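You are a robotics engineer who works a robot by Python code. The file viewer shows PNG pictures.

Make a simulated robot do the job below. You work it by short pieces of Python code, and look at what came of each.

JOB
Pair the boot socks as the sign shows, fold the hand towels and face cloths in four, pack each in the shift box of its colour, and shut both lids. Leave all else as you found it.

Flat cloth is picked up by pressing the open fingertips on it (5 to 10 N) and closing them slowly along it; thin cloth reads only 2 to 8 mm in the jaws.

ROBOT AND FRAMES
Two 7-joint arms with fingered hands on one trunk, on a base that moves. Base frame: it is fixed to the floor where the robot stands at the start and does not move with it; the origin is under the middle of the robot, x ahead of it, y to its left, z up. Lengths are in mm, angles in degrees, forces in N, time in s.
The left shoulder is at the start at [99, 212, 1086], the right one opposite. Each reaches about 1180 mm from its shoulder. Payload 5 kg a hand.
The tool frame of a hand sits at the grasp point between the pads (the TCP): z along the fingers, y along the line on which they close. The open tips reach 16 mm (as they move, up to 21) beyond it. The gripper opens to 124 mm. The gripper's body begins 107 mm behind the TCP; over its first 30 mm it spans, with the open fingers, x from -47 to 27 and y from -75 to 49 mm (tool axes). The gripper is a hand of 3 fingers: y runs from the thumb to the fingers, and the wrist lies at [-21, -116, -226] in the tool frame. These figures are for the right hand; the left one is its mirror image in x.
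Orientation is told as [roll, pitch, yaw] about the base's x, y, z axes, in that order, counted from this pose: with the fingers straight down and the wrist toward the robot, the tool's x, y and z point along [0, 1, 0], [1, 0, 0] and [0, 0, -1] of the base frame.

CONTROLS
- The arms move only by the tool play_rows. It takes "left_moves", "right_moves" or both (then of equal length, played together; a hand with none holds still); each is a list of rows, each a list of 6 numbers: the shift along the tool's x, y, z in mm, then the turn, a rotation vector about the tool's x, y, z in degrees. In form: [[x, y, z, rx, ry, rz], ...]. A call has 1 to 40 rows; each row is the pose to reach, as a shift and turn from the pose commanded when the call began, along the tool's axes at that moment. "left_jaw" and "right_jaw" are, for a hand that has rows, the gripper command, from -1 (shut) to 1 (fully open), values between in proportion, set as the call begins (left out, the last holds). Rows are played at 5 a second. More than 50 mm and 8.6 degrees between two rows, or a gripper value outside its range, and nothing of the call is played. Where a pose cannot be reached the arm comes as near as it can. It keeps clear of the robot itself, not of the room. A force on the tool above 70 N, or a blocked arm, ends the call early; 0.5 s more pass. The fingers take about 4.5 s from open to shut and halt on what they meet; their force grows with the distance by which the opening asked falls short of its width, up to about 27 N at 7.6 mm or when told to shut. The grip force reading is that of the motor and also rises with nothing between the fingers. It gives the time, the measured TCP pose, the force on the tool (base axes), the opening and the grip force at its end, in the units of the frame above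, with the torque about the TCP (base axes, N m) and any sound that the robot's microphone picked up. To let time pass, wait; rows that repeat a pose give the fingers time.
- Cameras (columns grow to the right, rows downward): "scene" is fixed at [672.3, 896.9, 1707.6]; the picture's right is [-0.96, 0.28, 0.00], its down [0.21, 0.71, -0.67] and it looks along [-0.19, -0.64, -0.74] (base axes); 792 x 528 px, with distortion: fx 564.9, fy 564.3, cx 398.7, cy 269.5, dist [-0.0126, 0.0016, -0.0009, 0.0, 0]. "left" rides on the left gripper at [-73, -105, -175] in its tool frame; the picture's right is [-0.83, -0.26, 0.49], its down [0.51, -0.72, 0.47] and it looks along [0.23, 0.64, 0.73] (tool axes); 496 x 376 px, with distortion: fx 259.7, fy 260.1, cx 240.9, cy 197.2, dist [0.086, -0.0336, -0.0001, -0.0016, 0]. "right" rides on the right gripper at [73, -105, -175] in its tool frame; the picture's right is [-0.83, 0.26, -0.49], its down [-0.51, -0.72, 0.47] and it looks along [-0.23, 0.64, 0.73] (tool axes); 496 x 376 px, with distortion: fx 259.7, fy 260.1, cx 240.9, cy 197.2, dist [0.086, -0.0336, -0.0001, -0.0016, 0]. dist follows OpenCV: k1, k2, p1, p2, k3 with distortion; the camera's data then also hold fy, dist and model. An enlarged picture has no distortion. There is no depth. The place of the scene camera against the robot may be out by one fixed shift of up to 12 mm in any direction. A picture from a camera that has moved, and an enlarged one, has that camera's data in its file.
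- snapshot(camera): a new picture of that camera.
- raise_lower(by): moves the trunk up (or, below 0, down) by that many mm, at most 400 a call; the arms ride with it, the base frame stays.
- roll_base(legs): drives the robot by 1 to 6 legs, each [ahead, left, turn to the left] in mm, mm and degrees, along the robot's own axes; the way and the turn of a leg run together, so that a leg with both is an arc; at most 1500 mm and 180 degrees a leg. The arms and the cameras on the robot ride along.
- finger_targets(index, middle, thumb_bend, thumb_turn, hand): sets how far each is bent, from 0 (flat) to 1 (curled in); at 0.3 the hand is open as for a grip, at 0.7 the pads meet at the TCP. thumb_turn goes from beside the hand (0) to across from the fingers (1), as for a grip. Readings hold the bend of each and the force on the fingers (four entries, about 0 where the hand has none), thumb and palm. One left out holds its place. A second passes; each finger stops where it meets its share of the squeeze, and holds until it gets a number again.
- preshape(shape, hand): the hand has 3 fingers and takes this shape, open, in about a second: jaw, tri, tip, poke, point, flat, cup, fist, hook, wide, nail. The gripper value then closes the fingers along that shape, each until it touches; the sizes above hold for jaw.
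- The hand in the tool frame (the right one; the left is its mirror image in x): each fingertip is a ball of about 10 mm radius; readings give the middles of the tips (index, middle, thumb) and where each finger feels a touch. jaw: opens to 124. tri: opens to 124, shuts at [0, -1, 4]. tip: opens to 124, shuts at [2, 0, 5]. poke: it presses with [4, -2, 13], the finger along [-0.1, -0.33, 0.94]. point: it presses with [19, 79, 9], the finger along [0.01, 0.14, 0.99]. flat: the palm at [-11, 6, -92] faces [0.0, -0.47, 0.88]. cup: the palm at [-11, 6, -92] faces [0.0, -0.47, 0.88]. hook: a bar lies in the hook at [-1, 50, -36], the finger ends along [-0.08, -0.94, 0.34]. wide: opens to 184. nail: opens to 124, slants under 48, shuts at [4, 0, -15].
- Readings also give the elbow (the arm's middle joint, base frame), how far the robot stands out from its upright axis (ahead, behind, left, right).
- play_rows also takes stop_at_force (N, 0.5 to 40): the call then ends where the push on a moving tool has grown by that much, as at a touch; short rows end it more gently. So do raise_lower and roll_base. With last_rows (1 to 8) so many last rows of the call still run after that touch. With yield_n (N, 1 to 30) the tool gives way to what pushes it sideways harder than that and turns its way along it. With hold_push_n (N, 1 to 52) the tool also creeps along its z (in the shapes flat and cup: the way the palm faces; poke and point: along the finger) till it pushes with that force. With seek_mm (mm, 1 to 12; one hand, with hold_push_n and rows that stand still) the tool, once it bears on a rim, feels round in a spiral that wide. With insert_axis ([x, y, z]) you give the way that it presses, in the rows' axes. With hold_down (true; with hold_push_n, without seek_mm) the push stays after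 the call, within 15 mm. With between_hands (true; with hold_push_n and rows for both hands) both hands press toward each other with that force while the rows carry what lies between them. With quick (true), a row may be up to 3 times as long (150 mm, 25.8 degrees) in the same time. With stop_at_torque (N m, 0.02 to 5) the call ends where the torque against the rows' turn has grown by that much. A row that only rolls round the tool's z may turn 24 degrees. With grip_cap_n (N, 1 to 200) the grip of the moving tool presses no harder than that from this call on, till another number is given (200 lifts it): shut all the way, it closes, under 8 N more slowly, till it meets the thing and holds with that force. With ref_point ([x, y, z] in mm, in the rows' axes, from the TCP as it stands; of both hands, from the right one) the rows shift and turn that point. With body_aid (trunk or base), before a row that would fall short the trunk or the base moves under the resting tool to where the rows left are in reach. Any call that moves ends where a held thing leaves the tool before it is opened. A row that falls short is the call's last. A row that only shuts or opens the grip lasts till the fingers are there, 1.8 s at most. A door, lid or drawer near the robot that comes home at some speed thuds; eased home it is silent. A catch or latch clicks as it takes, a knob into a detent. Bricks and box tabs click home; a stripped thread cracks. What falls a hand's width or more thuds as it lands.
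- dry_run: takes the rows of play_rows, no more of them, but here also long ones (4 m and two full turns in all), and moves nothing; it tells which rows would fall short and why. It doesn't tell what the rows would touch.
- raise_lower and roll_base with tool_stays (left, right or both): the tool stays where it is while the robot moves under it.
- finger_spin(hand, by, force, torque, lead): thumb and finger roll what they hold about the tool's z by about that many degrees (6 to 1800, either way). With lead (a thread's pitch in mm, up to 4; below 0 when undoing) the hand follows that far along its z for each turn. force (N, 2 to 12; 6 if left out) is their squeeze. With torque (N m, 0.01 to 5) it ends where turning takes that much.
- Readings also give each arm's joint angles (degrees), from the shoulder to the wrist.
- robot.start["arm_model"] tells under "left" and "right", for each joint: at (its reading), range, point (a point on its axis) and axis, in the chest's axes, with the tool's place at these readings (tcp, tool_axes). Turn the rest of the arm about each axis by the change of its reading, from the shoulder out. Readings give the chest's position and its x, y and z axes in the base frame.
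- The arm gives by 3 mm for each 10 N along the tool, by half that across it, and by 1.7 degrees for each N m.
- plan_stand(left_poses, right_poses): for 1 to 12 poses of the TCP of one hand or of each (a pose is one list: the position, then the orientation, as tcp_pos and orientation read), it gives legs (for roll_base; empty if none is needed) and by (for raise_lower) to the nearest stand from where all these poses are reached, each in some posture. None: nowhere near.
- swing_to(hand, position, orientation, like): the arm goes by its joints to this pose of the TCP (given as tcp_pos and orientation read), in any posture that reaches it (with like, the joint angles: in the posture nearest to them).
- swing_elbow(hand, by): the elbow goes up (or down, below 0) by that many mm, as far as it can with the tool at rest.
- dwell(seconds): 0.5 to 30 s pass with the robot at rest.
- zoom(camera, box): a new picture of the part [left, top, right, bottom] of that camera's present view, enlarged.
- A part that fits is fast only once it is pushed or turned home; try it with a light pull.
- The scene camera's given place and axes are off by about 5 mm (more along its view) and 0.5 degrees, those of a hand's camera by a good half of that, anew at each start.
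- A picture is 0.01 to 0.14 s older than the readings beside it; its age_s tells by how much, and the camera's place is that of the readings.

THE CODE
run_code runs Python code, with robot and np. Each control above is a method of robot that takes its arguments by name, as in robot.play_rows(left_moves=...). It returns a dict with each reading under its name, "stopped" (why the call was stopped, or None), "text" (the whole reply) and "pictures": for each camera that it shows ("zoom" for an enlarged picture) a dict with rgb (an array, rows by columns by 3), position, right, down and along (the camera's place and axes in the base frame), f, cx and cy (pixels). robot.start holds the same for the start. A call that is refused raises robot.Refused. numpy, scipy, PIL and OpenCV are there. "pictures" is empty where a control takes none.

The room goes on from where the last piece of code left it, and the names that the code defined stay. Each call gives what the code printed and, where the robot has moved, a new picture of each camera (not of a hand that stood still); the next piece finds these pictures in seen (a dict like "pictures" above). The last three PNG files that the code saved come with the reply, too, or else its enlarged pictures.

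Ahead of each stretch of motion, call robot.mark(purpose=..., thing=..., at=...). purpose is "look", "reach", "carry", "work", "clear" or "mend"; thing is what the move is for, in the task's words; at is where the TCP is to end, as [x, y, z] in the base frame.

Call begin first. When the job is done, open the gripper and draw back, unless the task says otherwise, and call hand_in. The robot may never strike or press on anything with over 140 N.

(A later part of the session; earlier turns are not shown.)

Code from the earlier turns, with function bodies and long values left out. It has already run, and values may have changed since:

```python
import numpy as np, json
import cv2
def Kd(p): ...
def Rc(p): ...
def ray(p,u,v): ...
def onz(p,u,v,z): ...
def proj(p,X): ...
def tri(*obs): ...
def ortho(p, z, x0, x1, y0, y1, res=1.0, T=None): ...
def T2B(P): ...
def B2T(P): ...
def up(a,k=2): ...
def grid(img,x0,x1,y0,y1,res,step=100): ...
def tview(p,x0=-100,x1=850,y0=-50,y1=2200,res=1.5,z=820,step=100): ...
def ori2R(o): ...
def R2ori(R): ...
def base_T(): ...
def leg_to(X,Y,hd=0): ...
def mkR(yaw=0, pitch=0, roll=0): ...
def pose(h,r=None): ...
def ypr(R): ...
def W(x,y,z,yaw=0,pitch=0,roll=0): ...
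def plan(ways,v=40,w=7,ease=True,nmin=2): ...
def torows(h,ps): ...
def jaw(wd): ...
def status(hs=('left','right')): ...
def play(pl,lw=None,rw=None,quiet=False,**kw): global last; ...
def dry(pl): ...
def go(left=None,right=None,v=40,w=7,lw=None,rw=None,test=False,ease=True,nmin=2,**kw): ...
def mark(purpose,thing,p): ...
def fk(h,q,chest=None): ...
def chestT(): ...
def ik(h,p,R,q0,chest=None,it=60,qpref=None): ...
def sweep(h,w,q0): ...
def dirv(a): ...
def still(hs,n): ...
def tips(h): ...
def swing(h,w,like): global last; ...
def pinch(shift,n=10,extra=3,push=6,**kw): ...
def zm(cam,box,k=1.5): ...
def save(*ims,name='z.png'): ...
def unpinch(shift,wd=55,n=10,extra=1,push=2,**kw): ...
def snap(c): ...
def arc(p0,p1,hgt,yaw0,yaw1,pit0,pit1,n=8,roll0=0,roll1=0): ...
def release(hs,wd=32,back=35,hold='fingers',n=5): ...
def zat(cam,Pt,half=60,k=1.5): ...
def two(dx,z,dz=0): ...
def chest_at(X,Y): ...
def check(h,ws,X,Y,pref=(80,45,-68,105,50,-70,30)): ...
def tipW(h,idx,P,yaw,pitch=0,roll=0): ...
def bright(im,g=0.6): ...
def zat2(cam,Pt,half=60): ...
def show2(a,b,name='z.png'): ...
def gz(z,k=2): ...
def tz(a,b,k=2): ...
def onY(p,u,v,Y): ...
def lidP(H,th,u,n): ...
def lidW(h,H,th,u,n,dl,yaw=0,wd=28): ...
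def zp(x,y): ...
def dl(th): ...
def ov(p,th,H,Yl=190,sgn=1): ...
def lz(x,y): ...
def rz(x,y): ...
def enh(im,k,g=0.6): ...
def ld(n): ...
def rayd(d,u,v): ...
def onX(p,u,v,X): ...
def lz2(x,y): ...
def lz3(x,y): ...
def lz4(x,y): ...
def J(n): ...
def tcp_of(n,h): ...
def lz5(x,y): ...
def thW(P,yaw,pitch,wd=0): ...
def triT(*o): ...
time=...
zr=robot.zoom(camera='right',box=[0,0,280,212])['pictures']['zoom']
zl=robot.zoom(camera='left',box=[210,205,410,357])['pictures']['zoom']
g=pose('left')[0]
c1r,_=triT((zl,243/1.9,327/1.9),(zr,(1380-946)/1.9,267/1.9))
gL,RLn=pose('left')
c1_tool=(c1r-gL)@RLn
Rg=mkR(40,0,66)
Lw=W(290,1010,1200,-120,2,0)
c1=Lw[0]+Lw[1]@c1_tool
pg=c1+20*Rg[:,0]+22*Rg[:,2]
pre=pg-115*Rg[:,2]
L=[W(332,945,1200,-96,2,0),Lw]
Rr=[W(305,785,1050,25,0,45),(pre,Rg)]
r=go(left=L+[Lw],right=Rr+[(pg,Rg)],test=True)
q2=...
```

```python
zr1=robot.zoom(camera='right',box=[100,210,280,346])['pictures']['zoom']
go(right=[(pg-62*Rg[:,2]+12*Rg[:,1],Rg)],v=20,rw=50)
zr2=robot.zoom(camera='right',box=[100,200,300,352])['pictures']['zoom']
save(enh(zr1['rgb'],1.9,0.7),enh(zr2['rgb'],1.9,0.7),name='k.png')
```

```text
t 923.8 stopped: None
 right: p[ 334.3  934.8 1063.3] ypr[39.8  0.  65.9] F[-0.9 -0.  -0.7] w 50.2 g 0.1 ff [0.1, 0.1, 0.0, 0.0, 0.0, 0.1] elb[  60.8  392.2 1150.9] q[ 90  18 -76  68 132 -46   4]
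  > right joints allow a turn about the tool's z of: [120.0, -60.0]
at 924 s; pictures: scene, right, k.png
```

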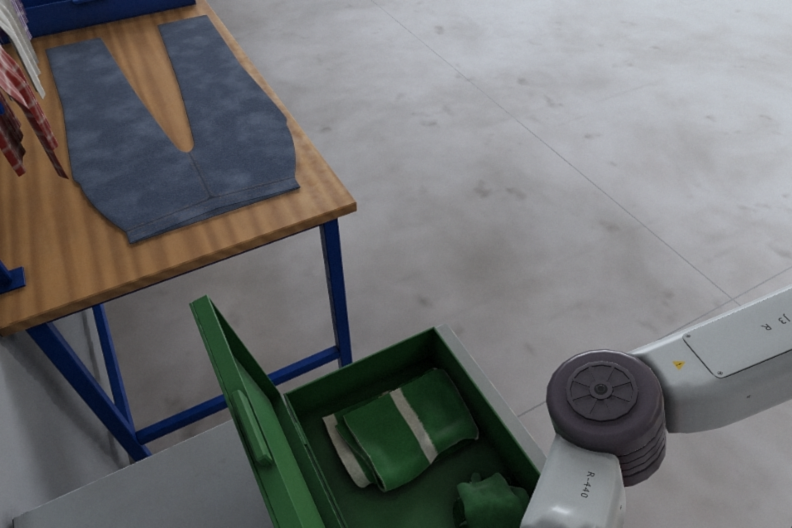

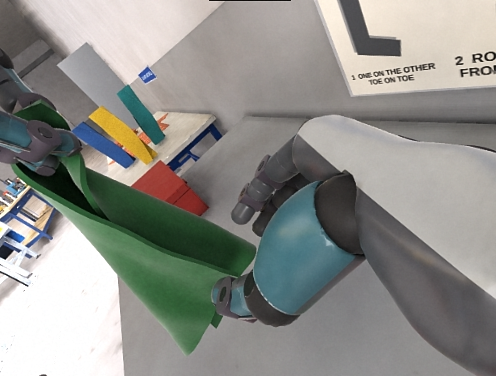

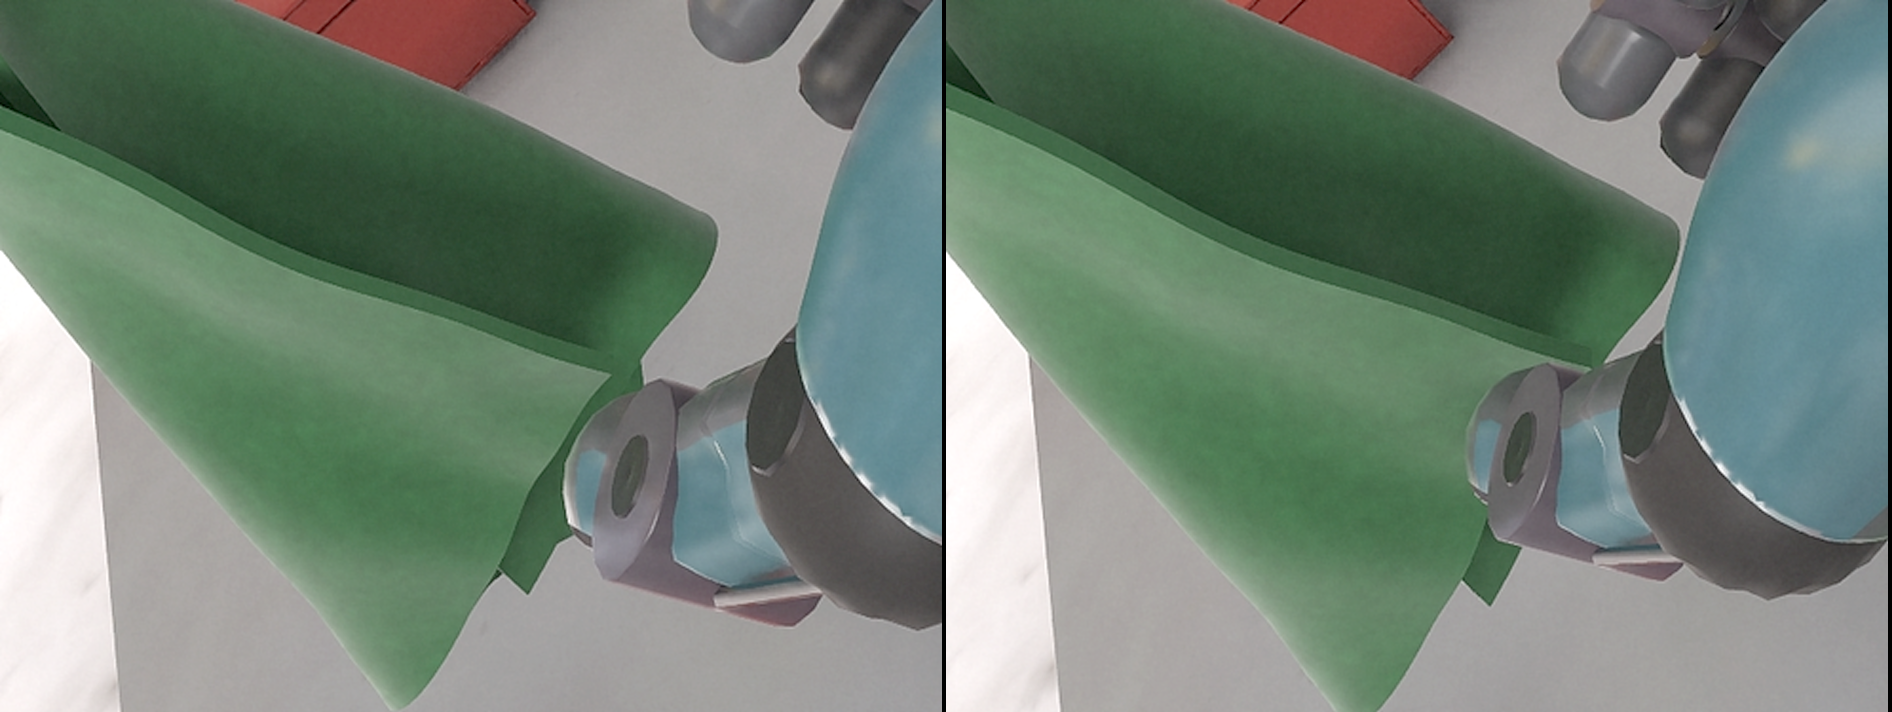

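```python
pr,Rc_=pose('right')
for n,a,b in (('c1',(610,373),(1591-946,366)),('back bulge',(715,235),(1679-946,235)),('c2',(528,593),(1490-946,604)),('front bulge',(400,710),(1358-946,722)),('edge',(290,272),(1240-946,250))):
    X,e=triT((zr1,a[0]/1.9,a[1]/1.9),(zr2,b[0]/1.9,b[1]/1.9)); print(n,X,e,'tool',((X-pr)@Rc_).round(), 'dist L',np.linalg.norm(X-pose('left')[0]).round())
```

```text
c1 [ 313.5  954.5 1030.9] [1.1, 1.1] tool [-18.  -3.  39.] dist L 179.0
back bulge [ 346.  1008.3  991.8] [0.2, 0.2] tool [-45.  56.  74.] dist L 215.0
c2 [251.2 992.3 967.5] [0.4, 0.4] tool [-48. -27. 128.] dist L 236.0
front bulge [ 204.9 1004.5  959.8] [0.7, 0.7] tool [-39. -55. 167.] dist L 254.0
edge [ 292.4  948.2 1105.5] [1.9, 1.9] tool [ 54. -24.  17.] dist L 113.0
at 924 s; pictures: none, as the robot has not moved
```

```python
pg=pr+Rc_@np.array([2,-7,61.])
go(right=[(pg,Rg)],v=14,rw=34,quiet=True)
play(still(['right'],8),rw=0)
save(enh(snap('right')['rgb'],1.9,0.7),name='k.png')
print(np.linalg.norm(pose('left')[0]-pose('right')[0]))
```

```text
t 928.4 stopped: None
 right: p[ 293.5  973.6 1040.7] ypr[40.2  0.  66.2] F[-1.  -0.2 -0.4] w 0.0 g 26.8 ff [0.1, 0.0, 0.0, 0.0, 0.1, 0.0] elb[  58.   396.7 1137. ] q[ 88  18 -78  74 130 -40   7]
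  > left_mean force: [0.68, -0.1, -1.17]
  > right_mean force: [-0.79, -0.31, -0.4]
  > right joints allow a turn about the tool's z of: [130.0, -80.0]
162.988987358042
at 929 s; pictures: scene, right, k.png
```

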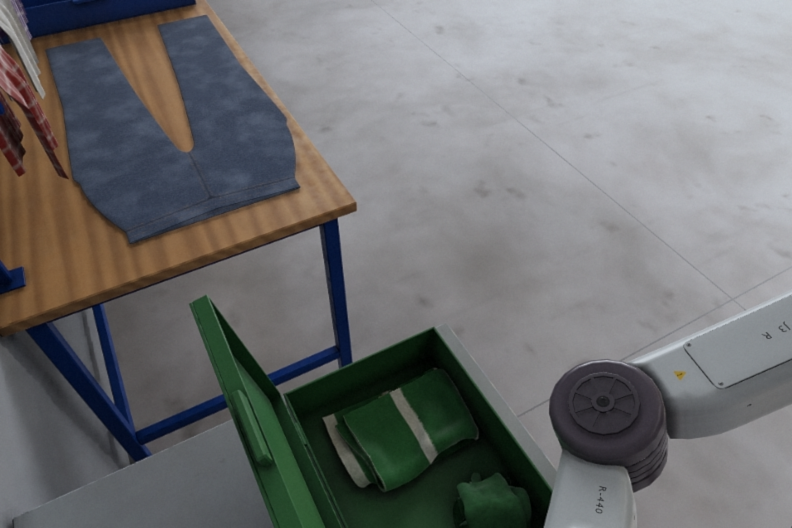

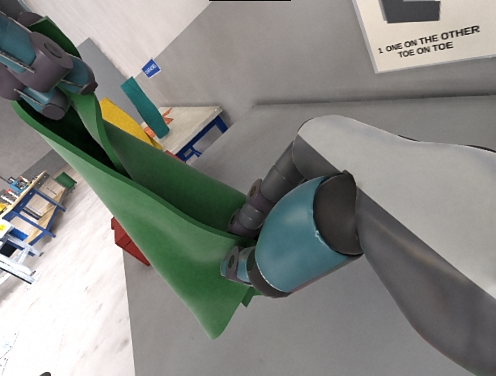

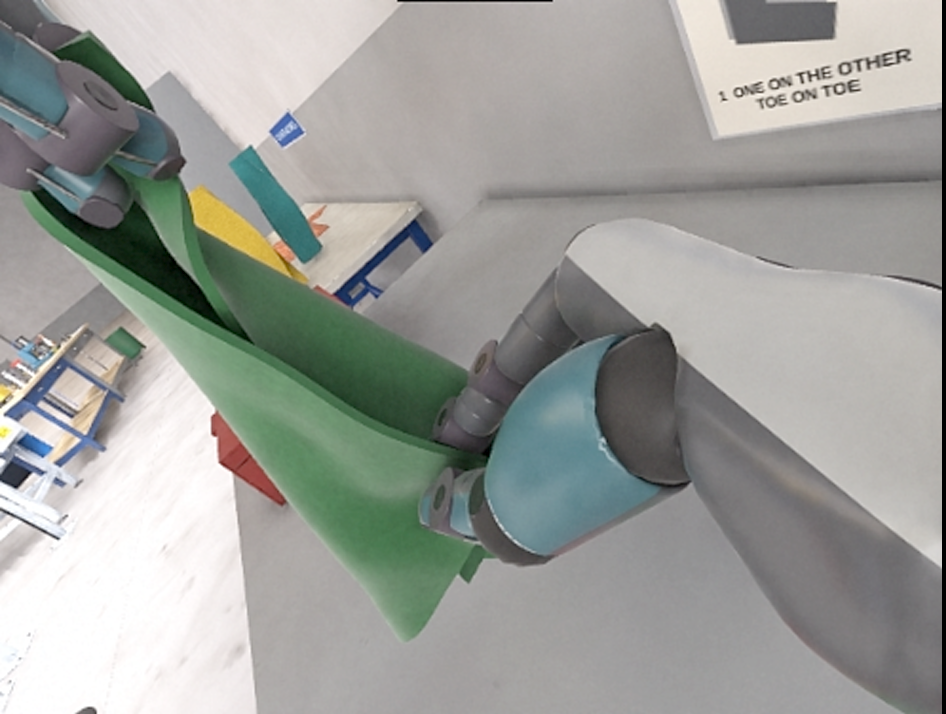

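```python
pL,RL=pose('left'); pR,RR=pose('right')
m0=(pL+pR)/2; m1=np.array([460,830,1110.])
L=[];Rr=[]
for u,el,az,dist in ((.25,66,235,168),(.5,46,250,180),(.75,22,262,194),(1,0,270,204)):
    d=-dist*np.array([np.cos(np.radians(el))*np.cos(np.radians(az)),np.cos(np.radians(el))*np.sin(np.radians(az)),-np.sin(np.radians(el))]); m=m0*(1-u)+m1*u
    L.append(W(*(m+d/2),-120*(1-u)-10*u,2*(1-u)-8*u,-5*u))
    Rr.append(W(*(m-d/2),40*(1-u)**2+10*u-12*np.sin(np.pi*u),-8*u,66*(1-u)+5*u))
for a,b in zip(L,Rr):
    cl=a[0]+a[1]@[-73,-105,-175]; cr=b[0]+b[1]@[73,-105,-175]; wl=a[0]+a[1]@[21,-116,-226]; wr=b[0]+b[1]@[-21,-116,-226]
    print(a[0].round(),b[0].round(),ypr(b[1]),'cam-cam',np.linalg.norm(cl-cr).round(),'camL-wR',np.linalg.norm(cl-wr).round(),'camR-wL',np.linalg.norm(cr-wl).round(),'camR-tcpL',np.linalg.norm(cr-a[0]).round(),'wr',wr.round())
r=go(left=L,right=Rr,test=True); print(r['text'][:40])
if 'every row' in r['text']:
    mark('mend','green face cloth',Rr[-1][0])
    go(left=L,right=Rr,v=16,w=5)
    time.sleep(2)
    q3=snap('right');p=snap('left')
    save(enh(p['rgb'],1.8),enh(q3['rgb'],1.8),name='f.png')
```

```text
[ 353.  979. 1194.] [ 314.  923. 1041.] [16.5 -2.  50.8] cam-cam 332.0 camL-wR 434.0 camR-wL 391.0 camR-tcpL 211.0 wr [ 252.  709. 1163.]
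[ 397.  970. 1180.] [ 354.  852. 1050.] [ 3.  -4.  35.5] cam-cam 277.0 camL-wR 379.0 camR-wL 365.0 camR-tcpL 234.0 wr [ 235.  697. 1214.]
[ 430.  960. 1149.] [ 405.  781. 1076.] [ 1.5 -6.  20.2] cam-cam 209.0 camL-wR 310.0 camR-wL 311.0 camR-tcpL 252.0 wr [ 271.  680. 1268.]
[ 460.  932. 1110.] [ 460.  728. 1110.] [10. -8.  5.] cam-cam 136.0 camL-wR 239.0 camR-wL 239.0 camR-tcpL 273.0 wr [ 323.  663. 1315.]
dry 18 rows: every row is in reach
left fingertips at the last pose, as now bent (base frame): [[655.0, 1294.0, 1106.0], [654.0, 1317.0, 1105.0], [640.0, 1303.0, 1104.0]]
right fingertips at the last pose, as now bent (base frame): [[697.0, 1115.0, 1105.0], [705.0, 1092.0, 1104.0], [682.0, 1098.0, 1104.0]]
every row is in reach
left fingertips at
t 936.3 stopped: None
 left: p[ 460.3  931.9 1110.7] ypr[-10.2  -8.3  -5.2] F[ 0.6 -0.2 -0.6] w 0.0 g 26.9 ff [0.0, 0.0, 0.0, 0.1, 0.1, 0.0] elb[ -31.5 1257.5 1252.9] q[100  47 -74  89  62 -58  37]
 right: p[ 460.5  728.4 1109.6] ypr[10.2 -7.9  5. ] F[-0.1  0.5 -0.6] w 0.0 g 27.1 ff [0.1, 0.0, 0.0, 0.0, 0.1, 0.0] elb[  53.6  335.3 1187. ] q[ 93  25 -62  87  44 -72  46]
  > left joints allow a turn about the tool's z of: [130.0, -170.0]
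  > right joints allow a turn about the tool's z of: [140.0, -130.0]
at 939 s; pictures: scene, right, left, f.png
```

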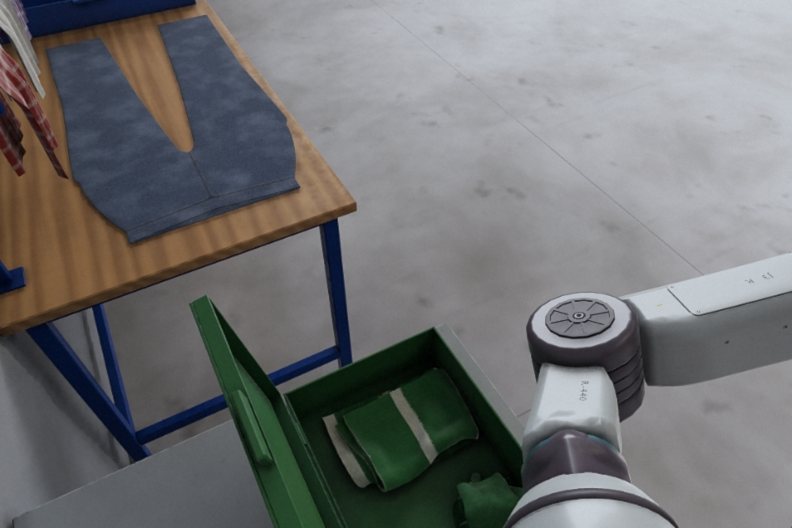

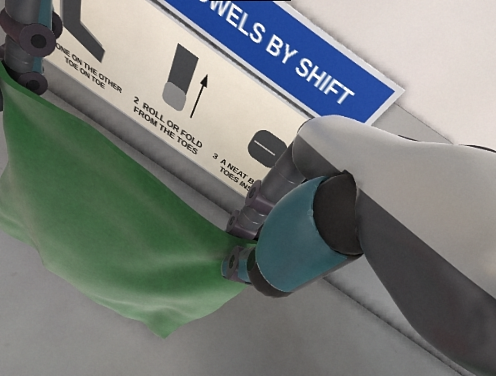

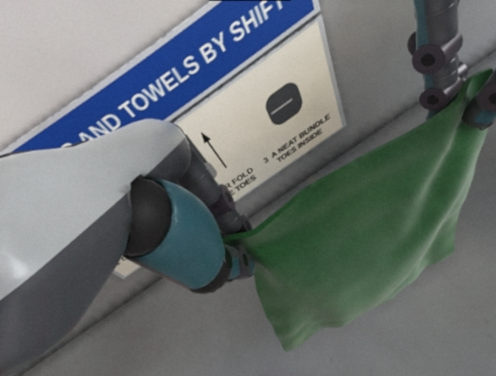

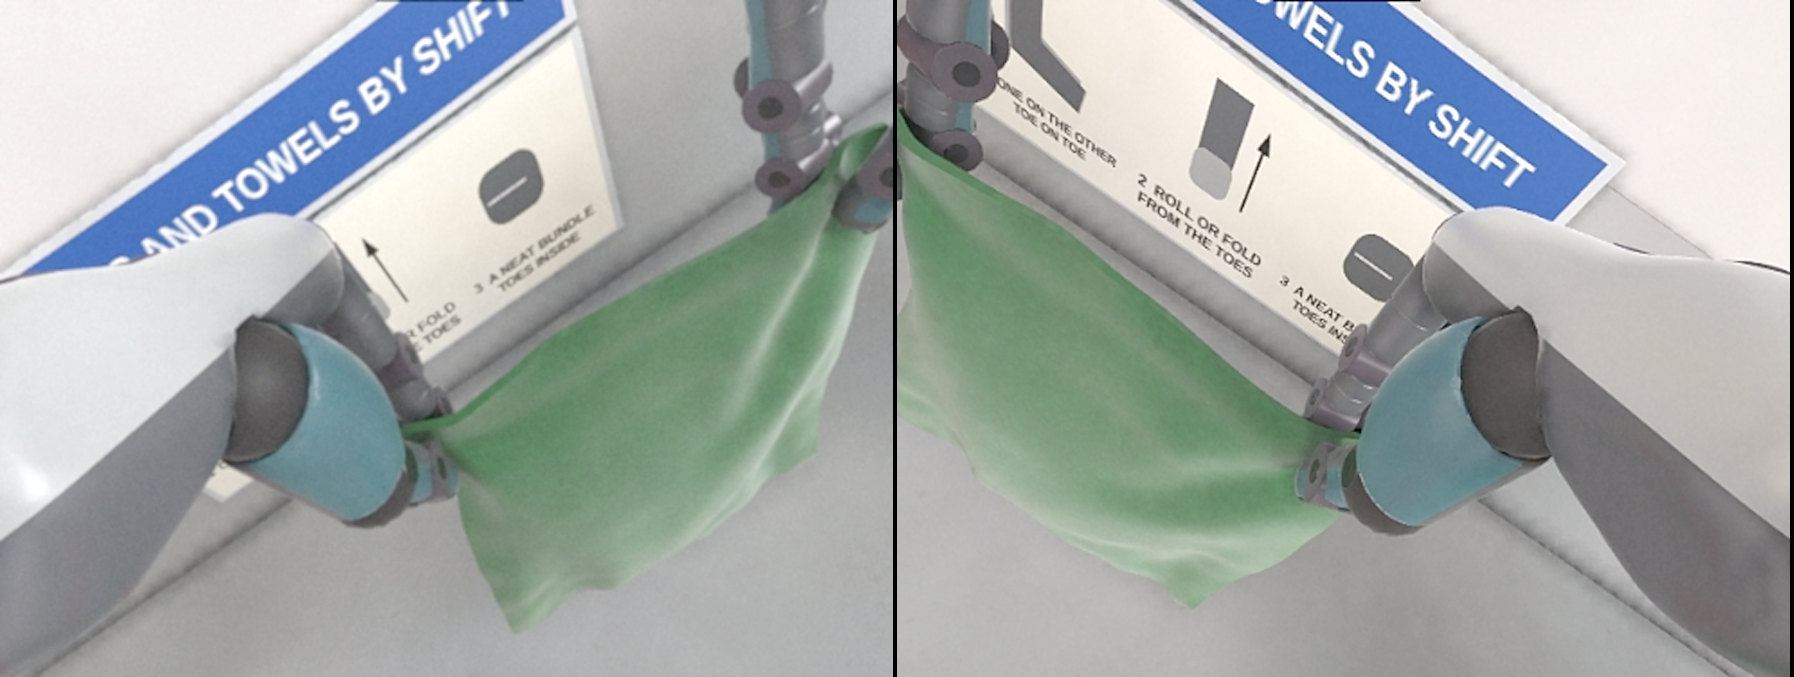

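```python
X,e=triT((p,817/1.8,455/1.8),(q3,295/1.8,608/1.8)); print(X,e)
for z in (860,875,890): print(B2T(onz(p,516/1.8,632/1.8,z)).round())
zt=1110-(X[2]-822); print('touch',zt)
path=[(488,zt+28,-10),(486,zt+2,-12),(455,zt-7,-14),(415,zt-14,-16),(365,zt-31,-18),(305,zt-64,-20),(242,938,-20),(175,900,-20)]
L=[W(x,935,z-3,-8,pt,-4) for x,z,pt in path]; Rr=[W(x,725,z,8,pt,4) for x,z,pt in path]
r=go(left=L,right=Rr,test=True); print(r['text'][:40])
```

```text
[449.3 728.6 894.3] [0.3, 0.3]
[470. 981. 860.]
[465. 978. 875.]
[459. 975. 890.]
touch 1037.7
dry 13 rows: every row is in reach
left fingertips at the last pose, as now bent (base frame): [[376.0, 1235.0, 893.0], [374.0, 1259.0, 893.0], [362.0, 1245.0, 889.0]]
right fingertips at the last pose, as now bent (base frame): [[420.0, 1051.0, 897.0], [429.0, 1028.0, 896.0], [406.0, 1036.0, 892.0]]
every row is in reach
left fingertips at
at 942 s; pictures: scene
```

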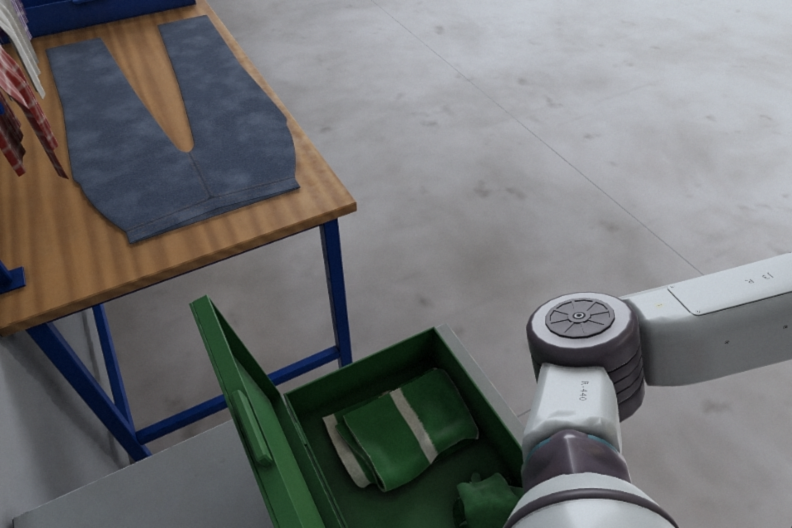

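```python
mark('work','green face cloth',Rr[-1][0])
go(left=L,right=Rr,v=16,w=4)
q3=snap('right');p=snap('left')
save(enh(p['rgb'],1.8),enh(q3['rgb'],1.8),name='h.png')
save(tview(p,100,500,630,1030,0.5,z=823,step=50),tview(q3,100,500,630,1030,0.5,z=825,step=50),name='i.png')
```

```text
t 948.8 stopped: None
 left: p[174.  934.4 897.4] ypr[ -7.5 -19.9  -3.9] F[ 0.5 -1.5 -1.3] w 0.0 g 27.2 ff [0.0, 0.1, 0.1, 0.1, 0.1, 0.0] elb[-227.1 1365.  1168.1] q[ 66  69 -77 131   3 -52  82]
 right: p[175.  725.4 899.8] ypr[  7.7 -20.    4.2] F[-0.1  1.7 -0.5] w 0.0 g 26.8 ff [0.0, 0.1, 0.0, 0.0, 0.0, 0.1] elb[-100.8  233.1 1026.9] q[ 64  39 -74 128  -1 -78  76]
  > left joints allow a turn about the tool's z of: [50.0, -80.0]
  > right joints allow a turn about the tool's z of: [100.0, -90.0]
at 949 s; pictures: scene, right, left, h.png, i.png
```

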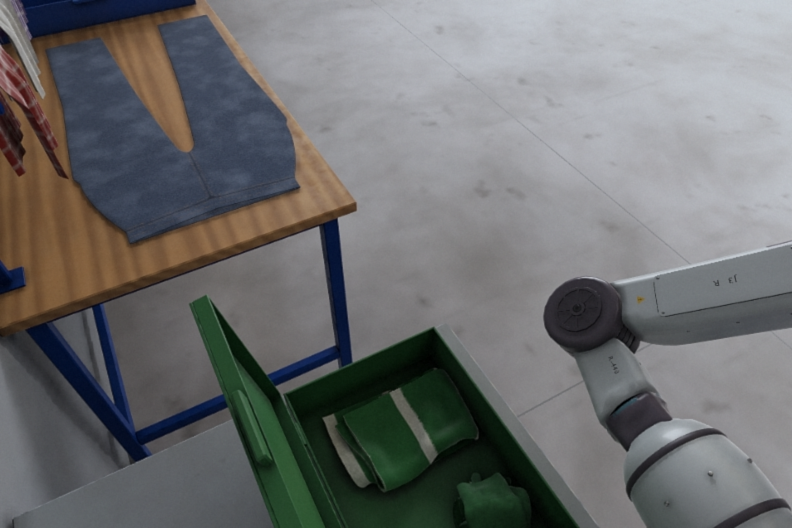

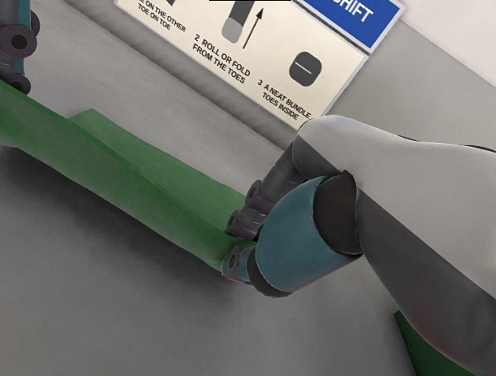

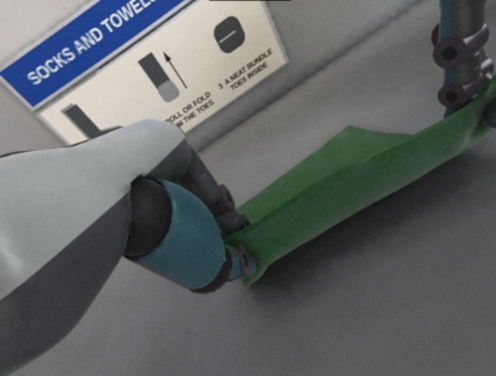

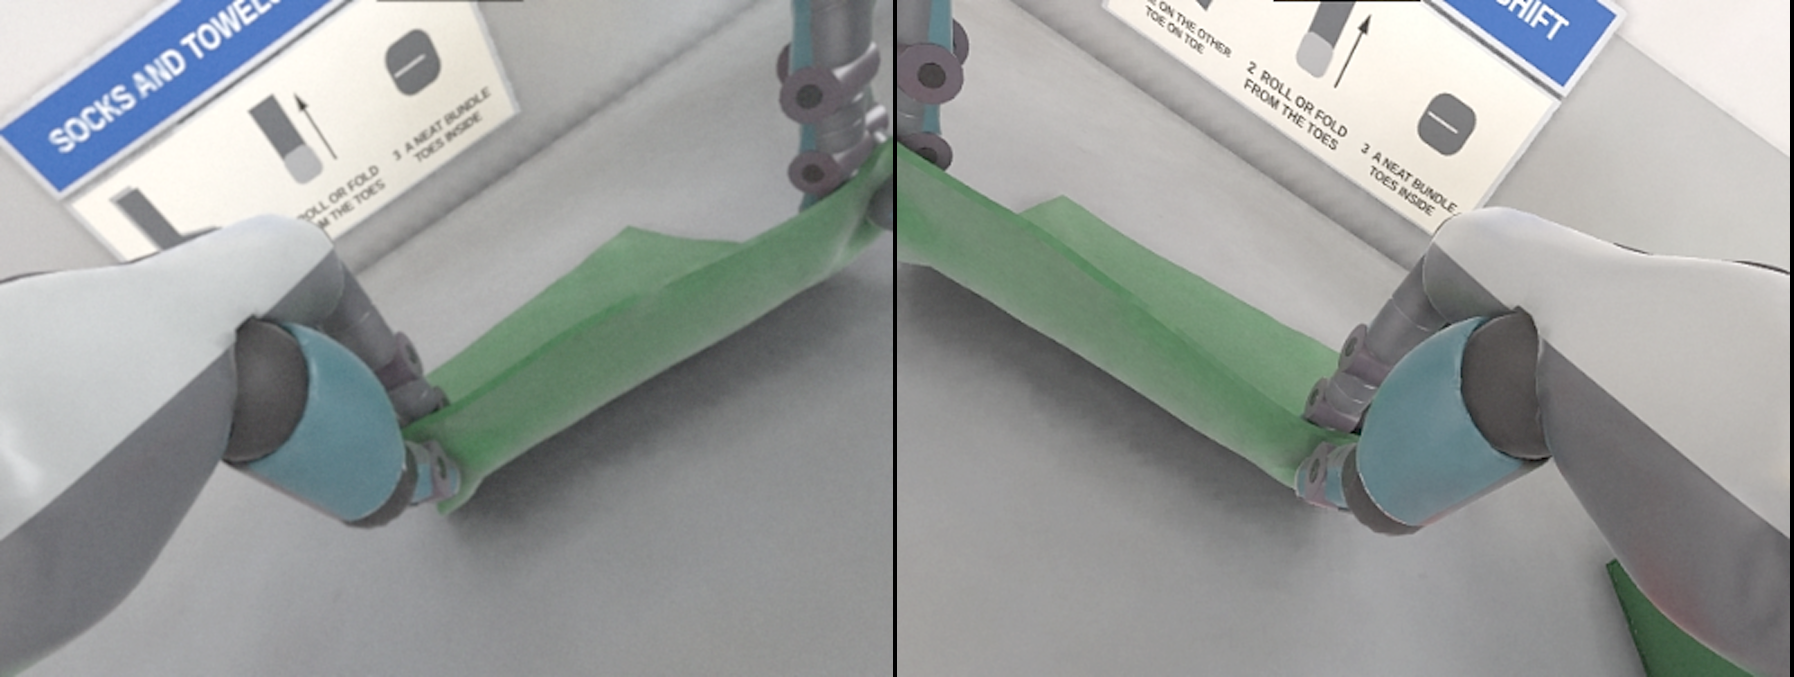

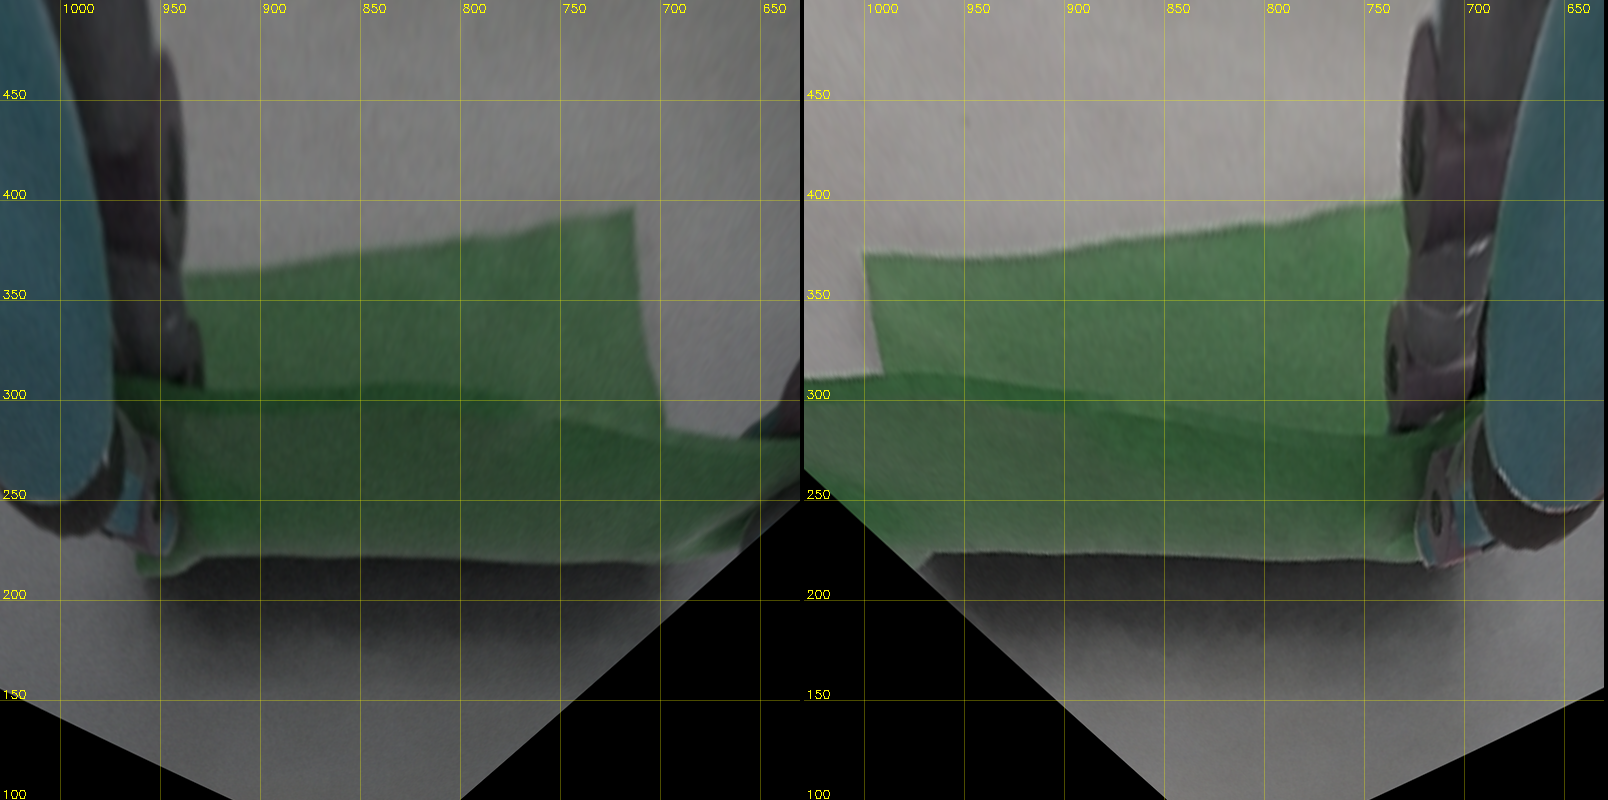

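```python
path=[(0.25,0,-11),(0.52,0,-1),(0.78,0,10),(1.0,0,18)]
zl_=[906,906,890,864]; zr_=[922,927,905,866]
L=[W(174+(304-174)*u,934.5+0.5*u,z,-8+8*u,pt,-4) for (u,_,pt),z in zip(path,zl_)]
Rr=[W(175+(355-175)*u,727+10*u,z,8+6*u,pt,4) for (u,_,pt),z in zip(path,zr_)]
print([np.linalg.norm(a[0]-b[0]).round() for a,b in zip(L,Rr)])
r=go(left=L,right=Rr,test=True); print(r['text'][:40])
if 'every row' in r['text']:
    mark('work','green face cloth',Rr[-1][0])
    go(left=L,right=Rr,v=14,w=4)
    q3=snap('right');p=snap('left')
    save(enh(p['rgb'],1.8),enh(q3['rgb'],1.8),name='h.png')
    save(tview(p,150,450,630,1030,0.5,z=828,step=50),tview(q3,150,450,630,1030,0.5,z=830,step=50),name='i.png')
```

```text
[np.float64(206.0), np.float64(205.0), np.float64(205.0), np.float64(204.0)]
dry 8 rows: every row is in reach
left fingertips at the last pose, as now bent (base frame): [[501.0, 1263.0, 858.0], [496.0, 1285.0, 858.0], [486.0, 1271.0, 863.0]]
right fingertips at the last pose, as now bent (base frame): [[589.0, 1101.0, 859.0], [599.0, 1078.0, 859.0], [577.0, 1084.0, 867.0]]
every row is in reach
left fingertips at
t 953.0 stopped: None
 left: p[304.2 934.  864.4] ypr[-0.4 18.  -3.9] F[ 0.2  0.2 -0.3] w 0.0 g 26.9 ff [0.1, 0.0, 0.0, 0.0, 0.1, 0.1] elb[ -64.  1264.6 1167. ] q[ 86  48 -78  96  61 -69  51]
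 right: p[354.9 737.6 866.4] ypr[14.1 17.8  3.9] F[-0.2 -0.3 -0.5] w 0.0 g 27.0 ff [0.0, 0.1, 0.0, 0.1, 0.0, 0.0] elb[  28.5  361.3 1096.8] q[ 81  22 -68  80  52 -77  41]
  > left joints allow a turn about the tool's z of: [180.0, -150.0]
  > right joints allow a turn about the tool's z of: [120.0, -100.0]
at 953 s; pictures: scene, right, left, h.png, i.png
```

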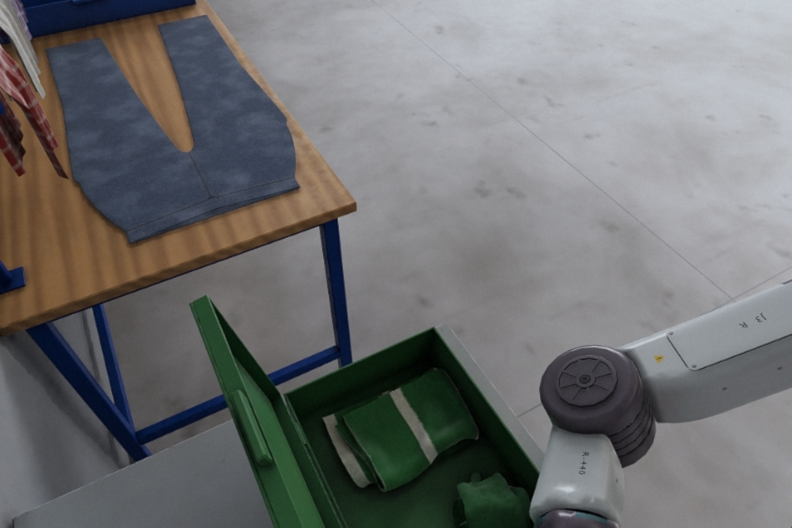

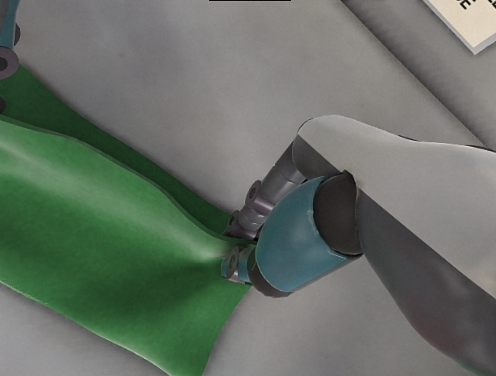

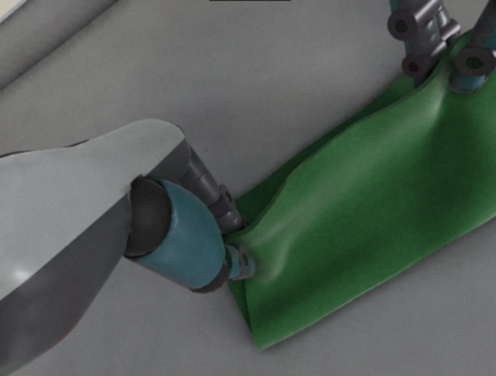

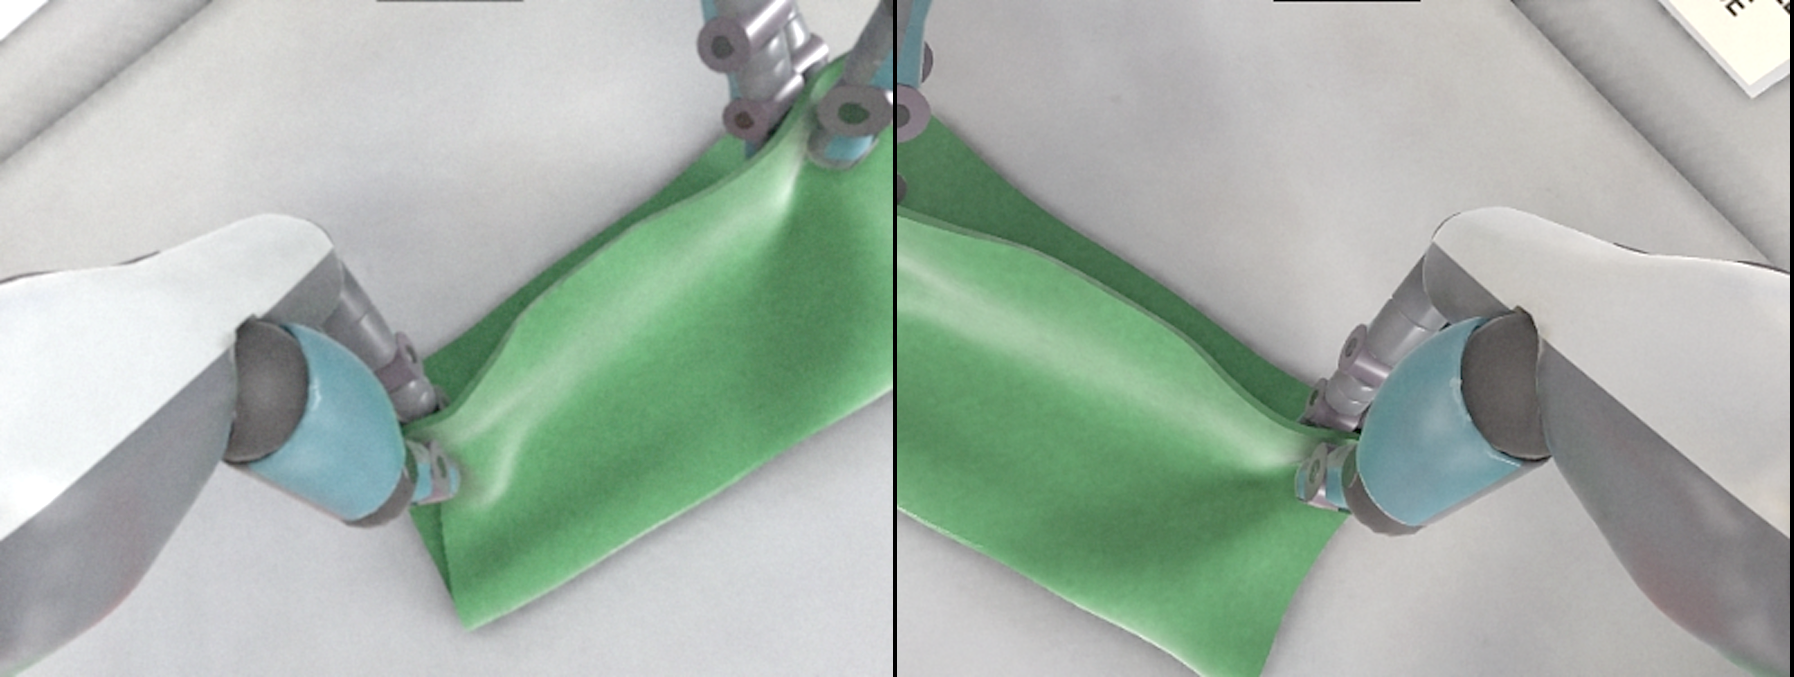

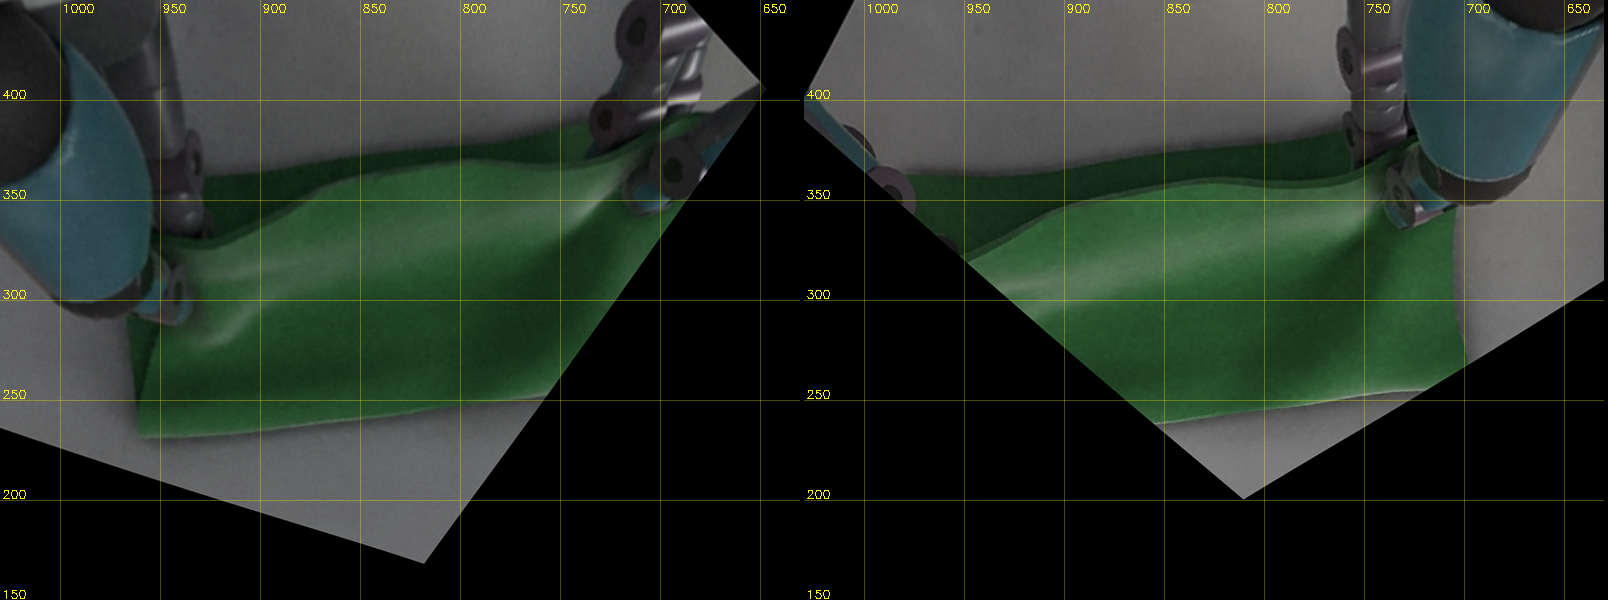

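```python
go(left=[W(310,947,854,0,8,-3)],right=[W(366,744,857,12,8,3)],v=8,w=4)
mark('clear','green face cloth',[392,748,860])
pl={'left':[W(310+26*u,947+2*u,854+3*u,0,8-12*u,-3) for u in np.linspace(0.1,1,10)],'right':[W(366+26*u,744+4*u,857+3*u,12,8-12*u,3) for u in np.linspace(0.1,1,10)]}
play(pl,lw=48,rw=48,quiet=True)
go(left=[W(336,955,875,-3,-4,-2),W(325,985,905,-15,-4,0)],right=[W(388,742,882,14,-3,2),W(360,715,920,28,-2,0)],v=25)
q3=snap('right');p=snap('left')
save(enh(p['rgb'],1.8),enh(q3['rgb'],1.8),name='h.png')
save(tview(p,150,450,630,1030,0.5,z=827,step=50),tview(q3,150,450,630,1030,0.5,z=829,step=50),name='i.png')
```

```text
t 956.4 stopped: None
 left: p[310.2 946.7 854.1] ypr[ 0.1  7.9 -3.1] F[ 0.7 -2.2 -0.7] w 0.0 g 26.9 ff [0.0, 0.0, 0.0, 0.0, 0.0, 0.0] elb[ -89.4 1283.4 1159. ] q[ 82  51 -78 100  49 -62  56]
 right: p[365.4 744.2 857.3] ypr[12.   8.1  2.7] F[-1.   1.6 -0.4] w 0.0 g 27.1 ff [0.0, 0.0, 0.1, 0.1, 0.0, 0.0] elb[  17.3  347.3 1085.9] q[ 80  24 -70  85  43 -71  48]
  > left joints allow a turn about the tool's z of: [200.0, -130.0]
  > right joints allow a turn about the tool's z of: [130.0, -120.0]
t 960.6 stopped: None
 left: p[324.9 984.1 904.1] ypr[-15.2  -3.9   0.2] F[ 0.5  0.2 -0.4] w 48.5 g 0.1 ff [0.1, 0.0, 0.0, 0.0, 0.0, 0.0] elb[-127.6 1323.6 1191.3] q[ 85  59 -79 104  48 -48  42]
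 right: p[359.7 714.9 919.7] ypr[27.8 -2.4 -0.2] F[ 0.4 -0.6 -0.4] w 48.8 g 0.1 ff [0.1, 0.0, 0.0, 0.0, 0.0, 0.1] elb[  -1.5  280.7 1113. ] q[ 82  33 -70  96  45 -62  35]
  > left joints allow a turn about the tool's z of: [190.0, -140.0]
  > right joints allow a turn about the tool's z of: [140.0, -190.0]
at 961 s; pictures: scene, right, left, h.png, i.png
```

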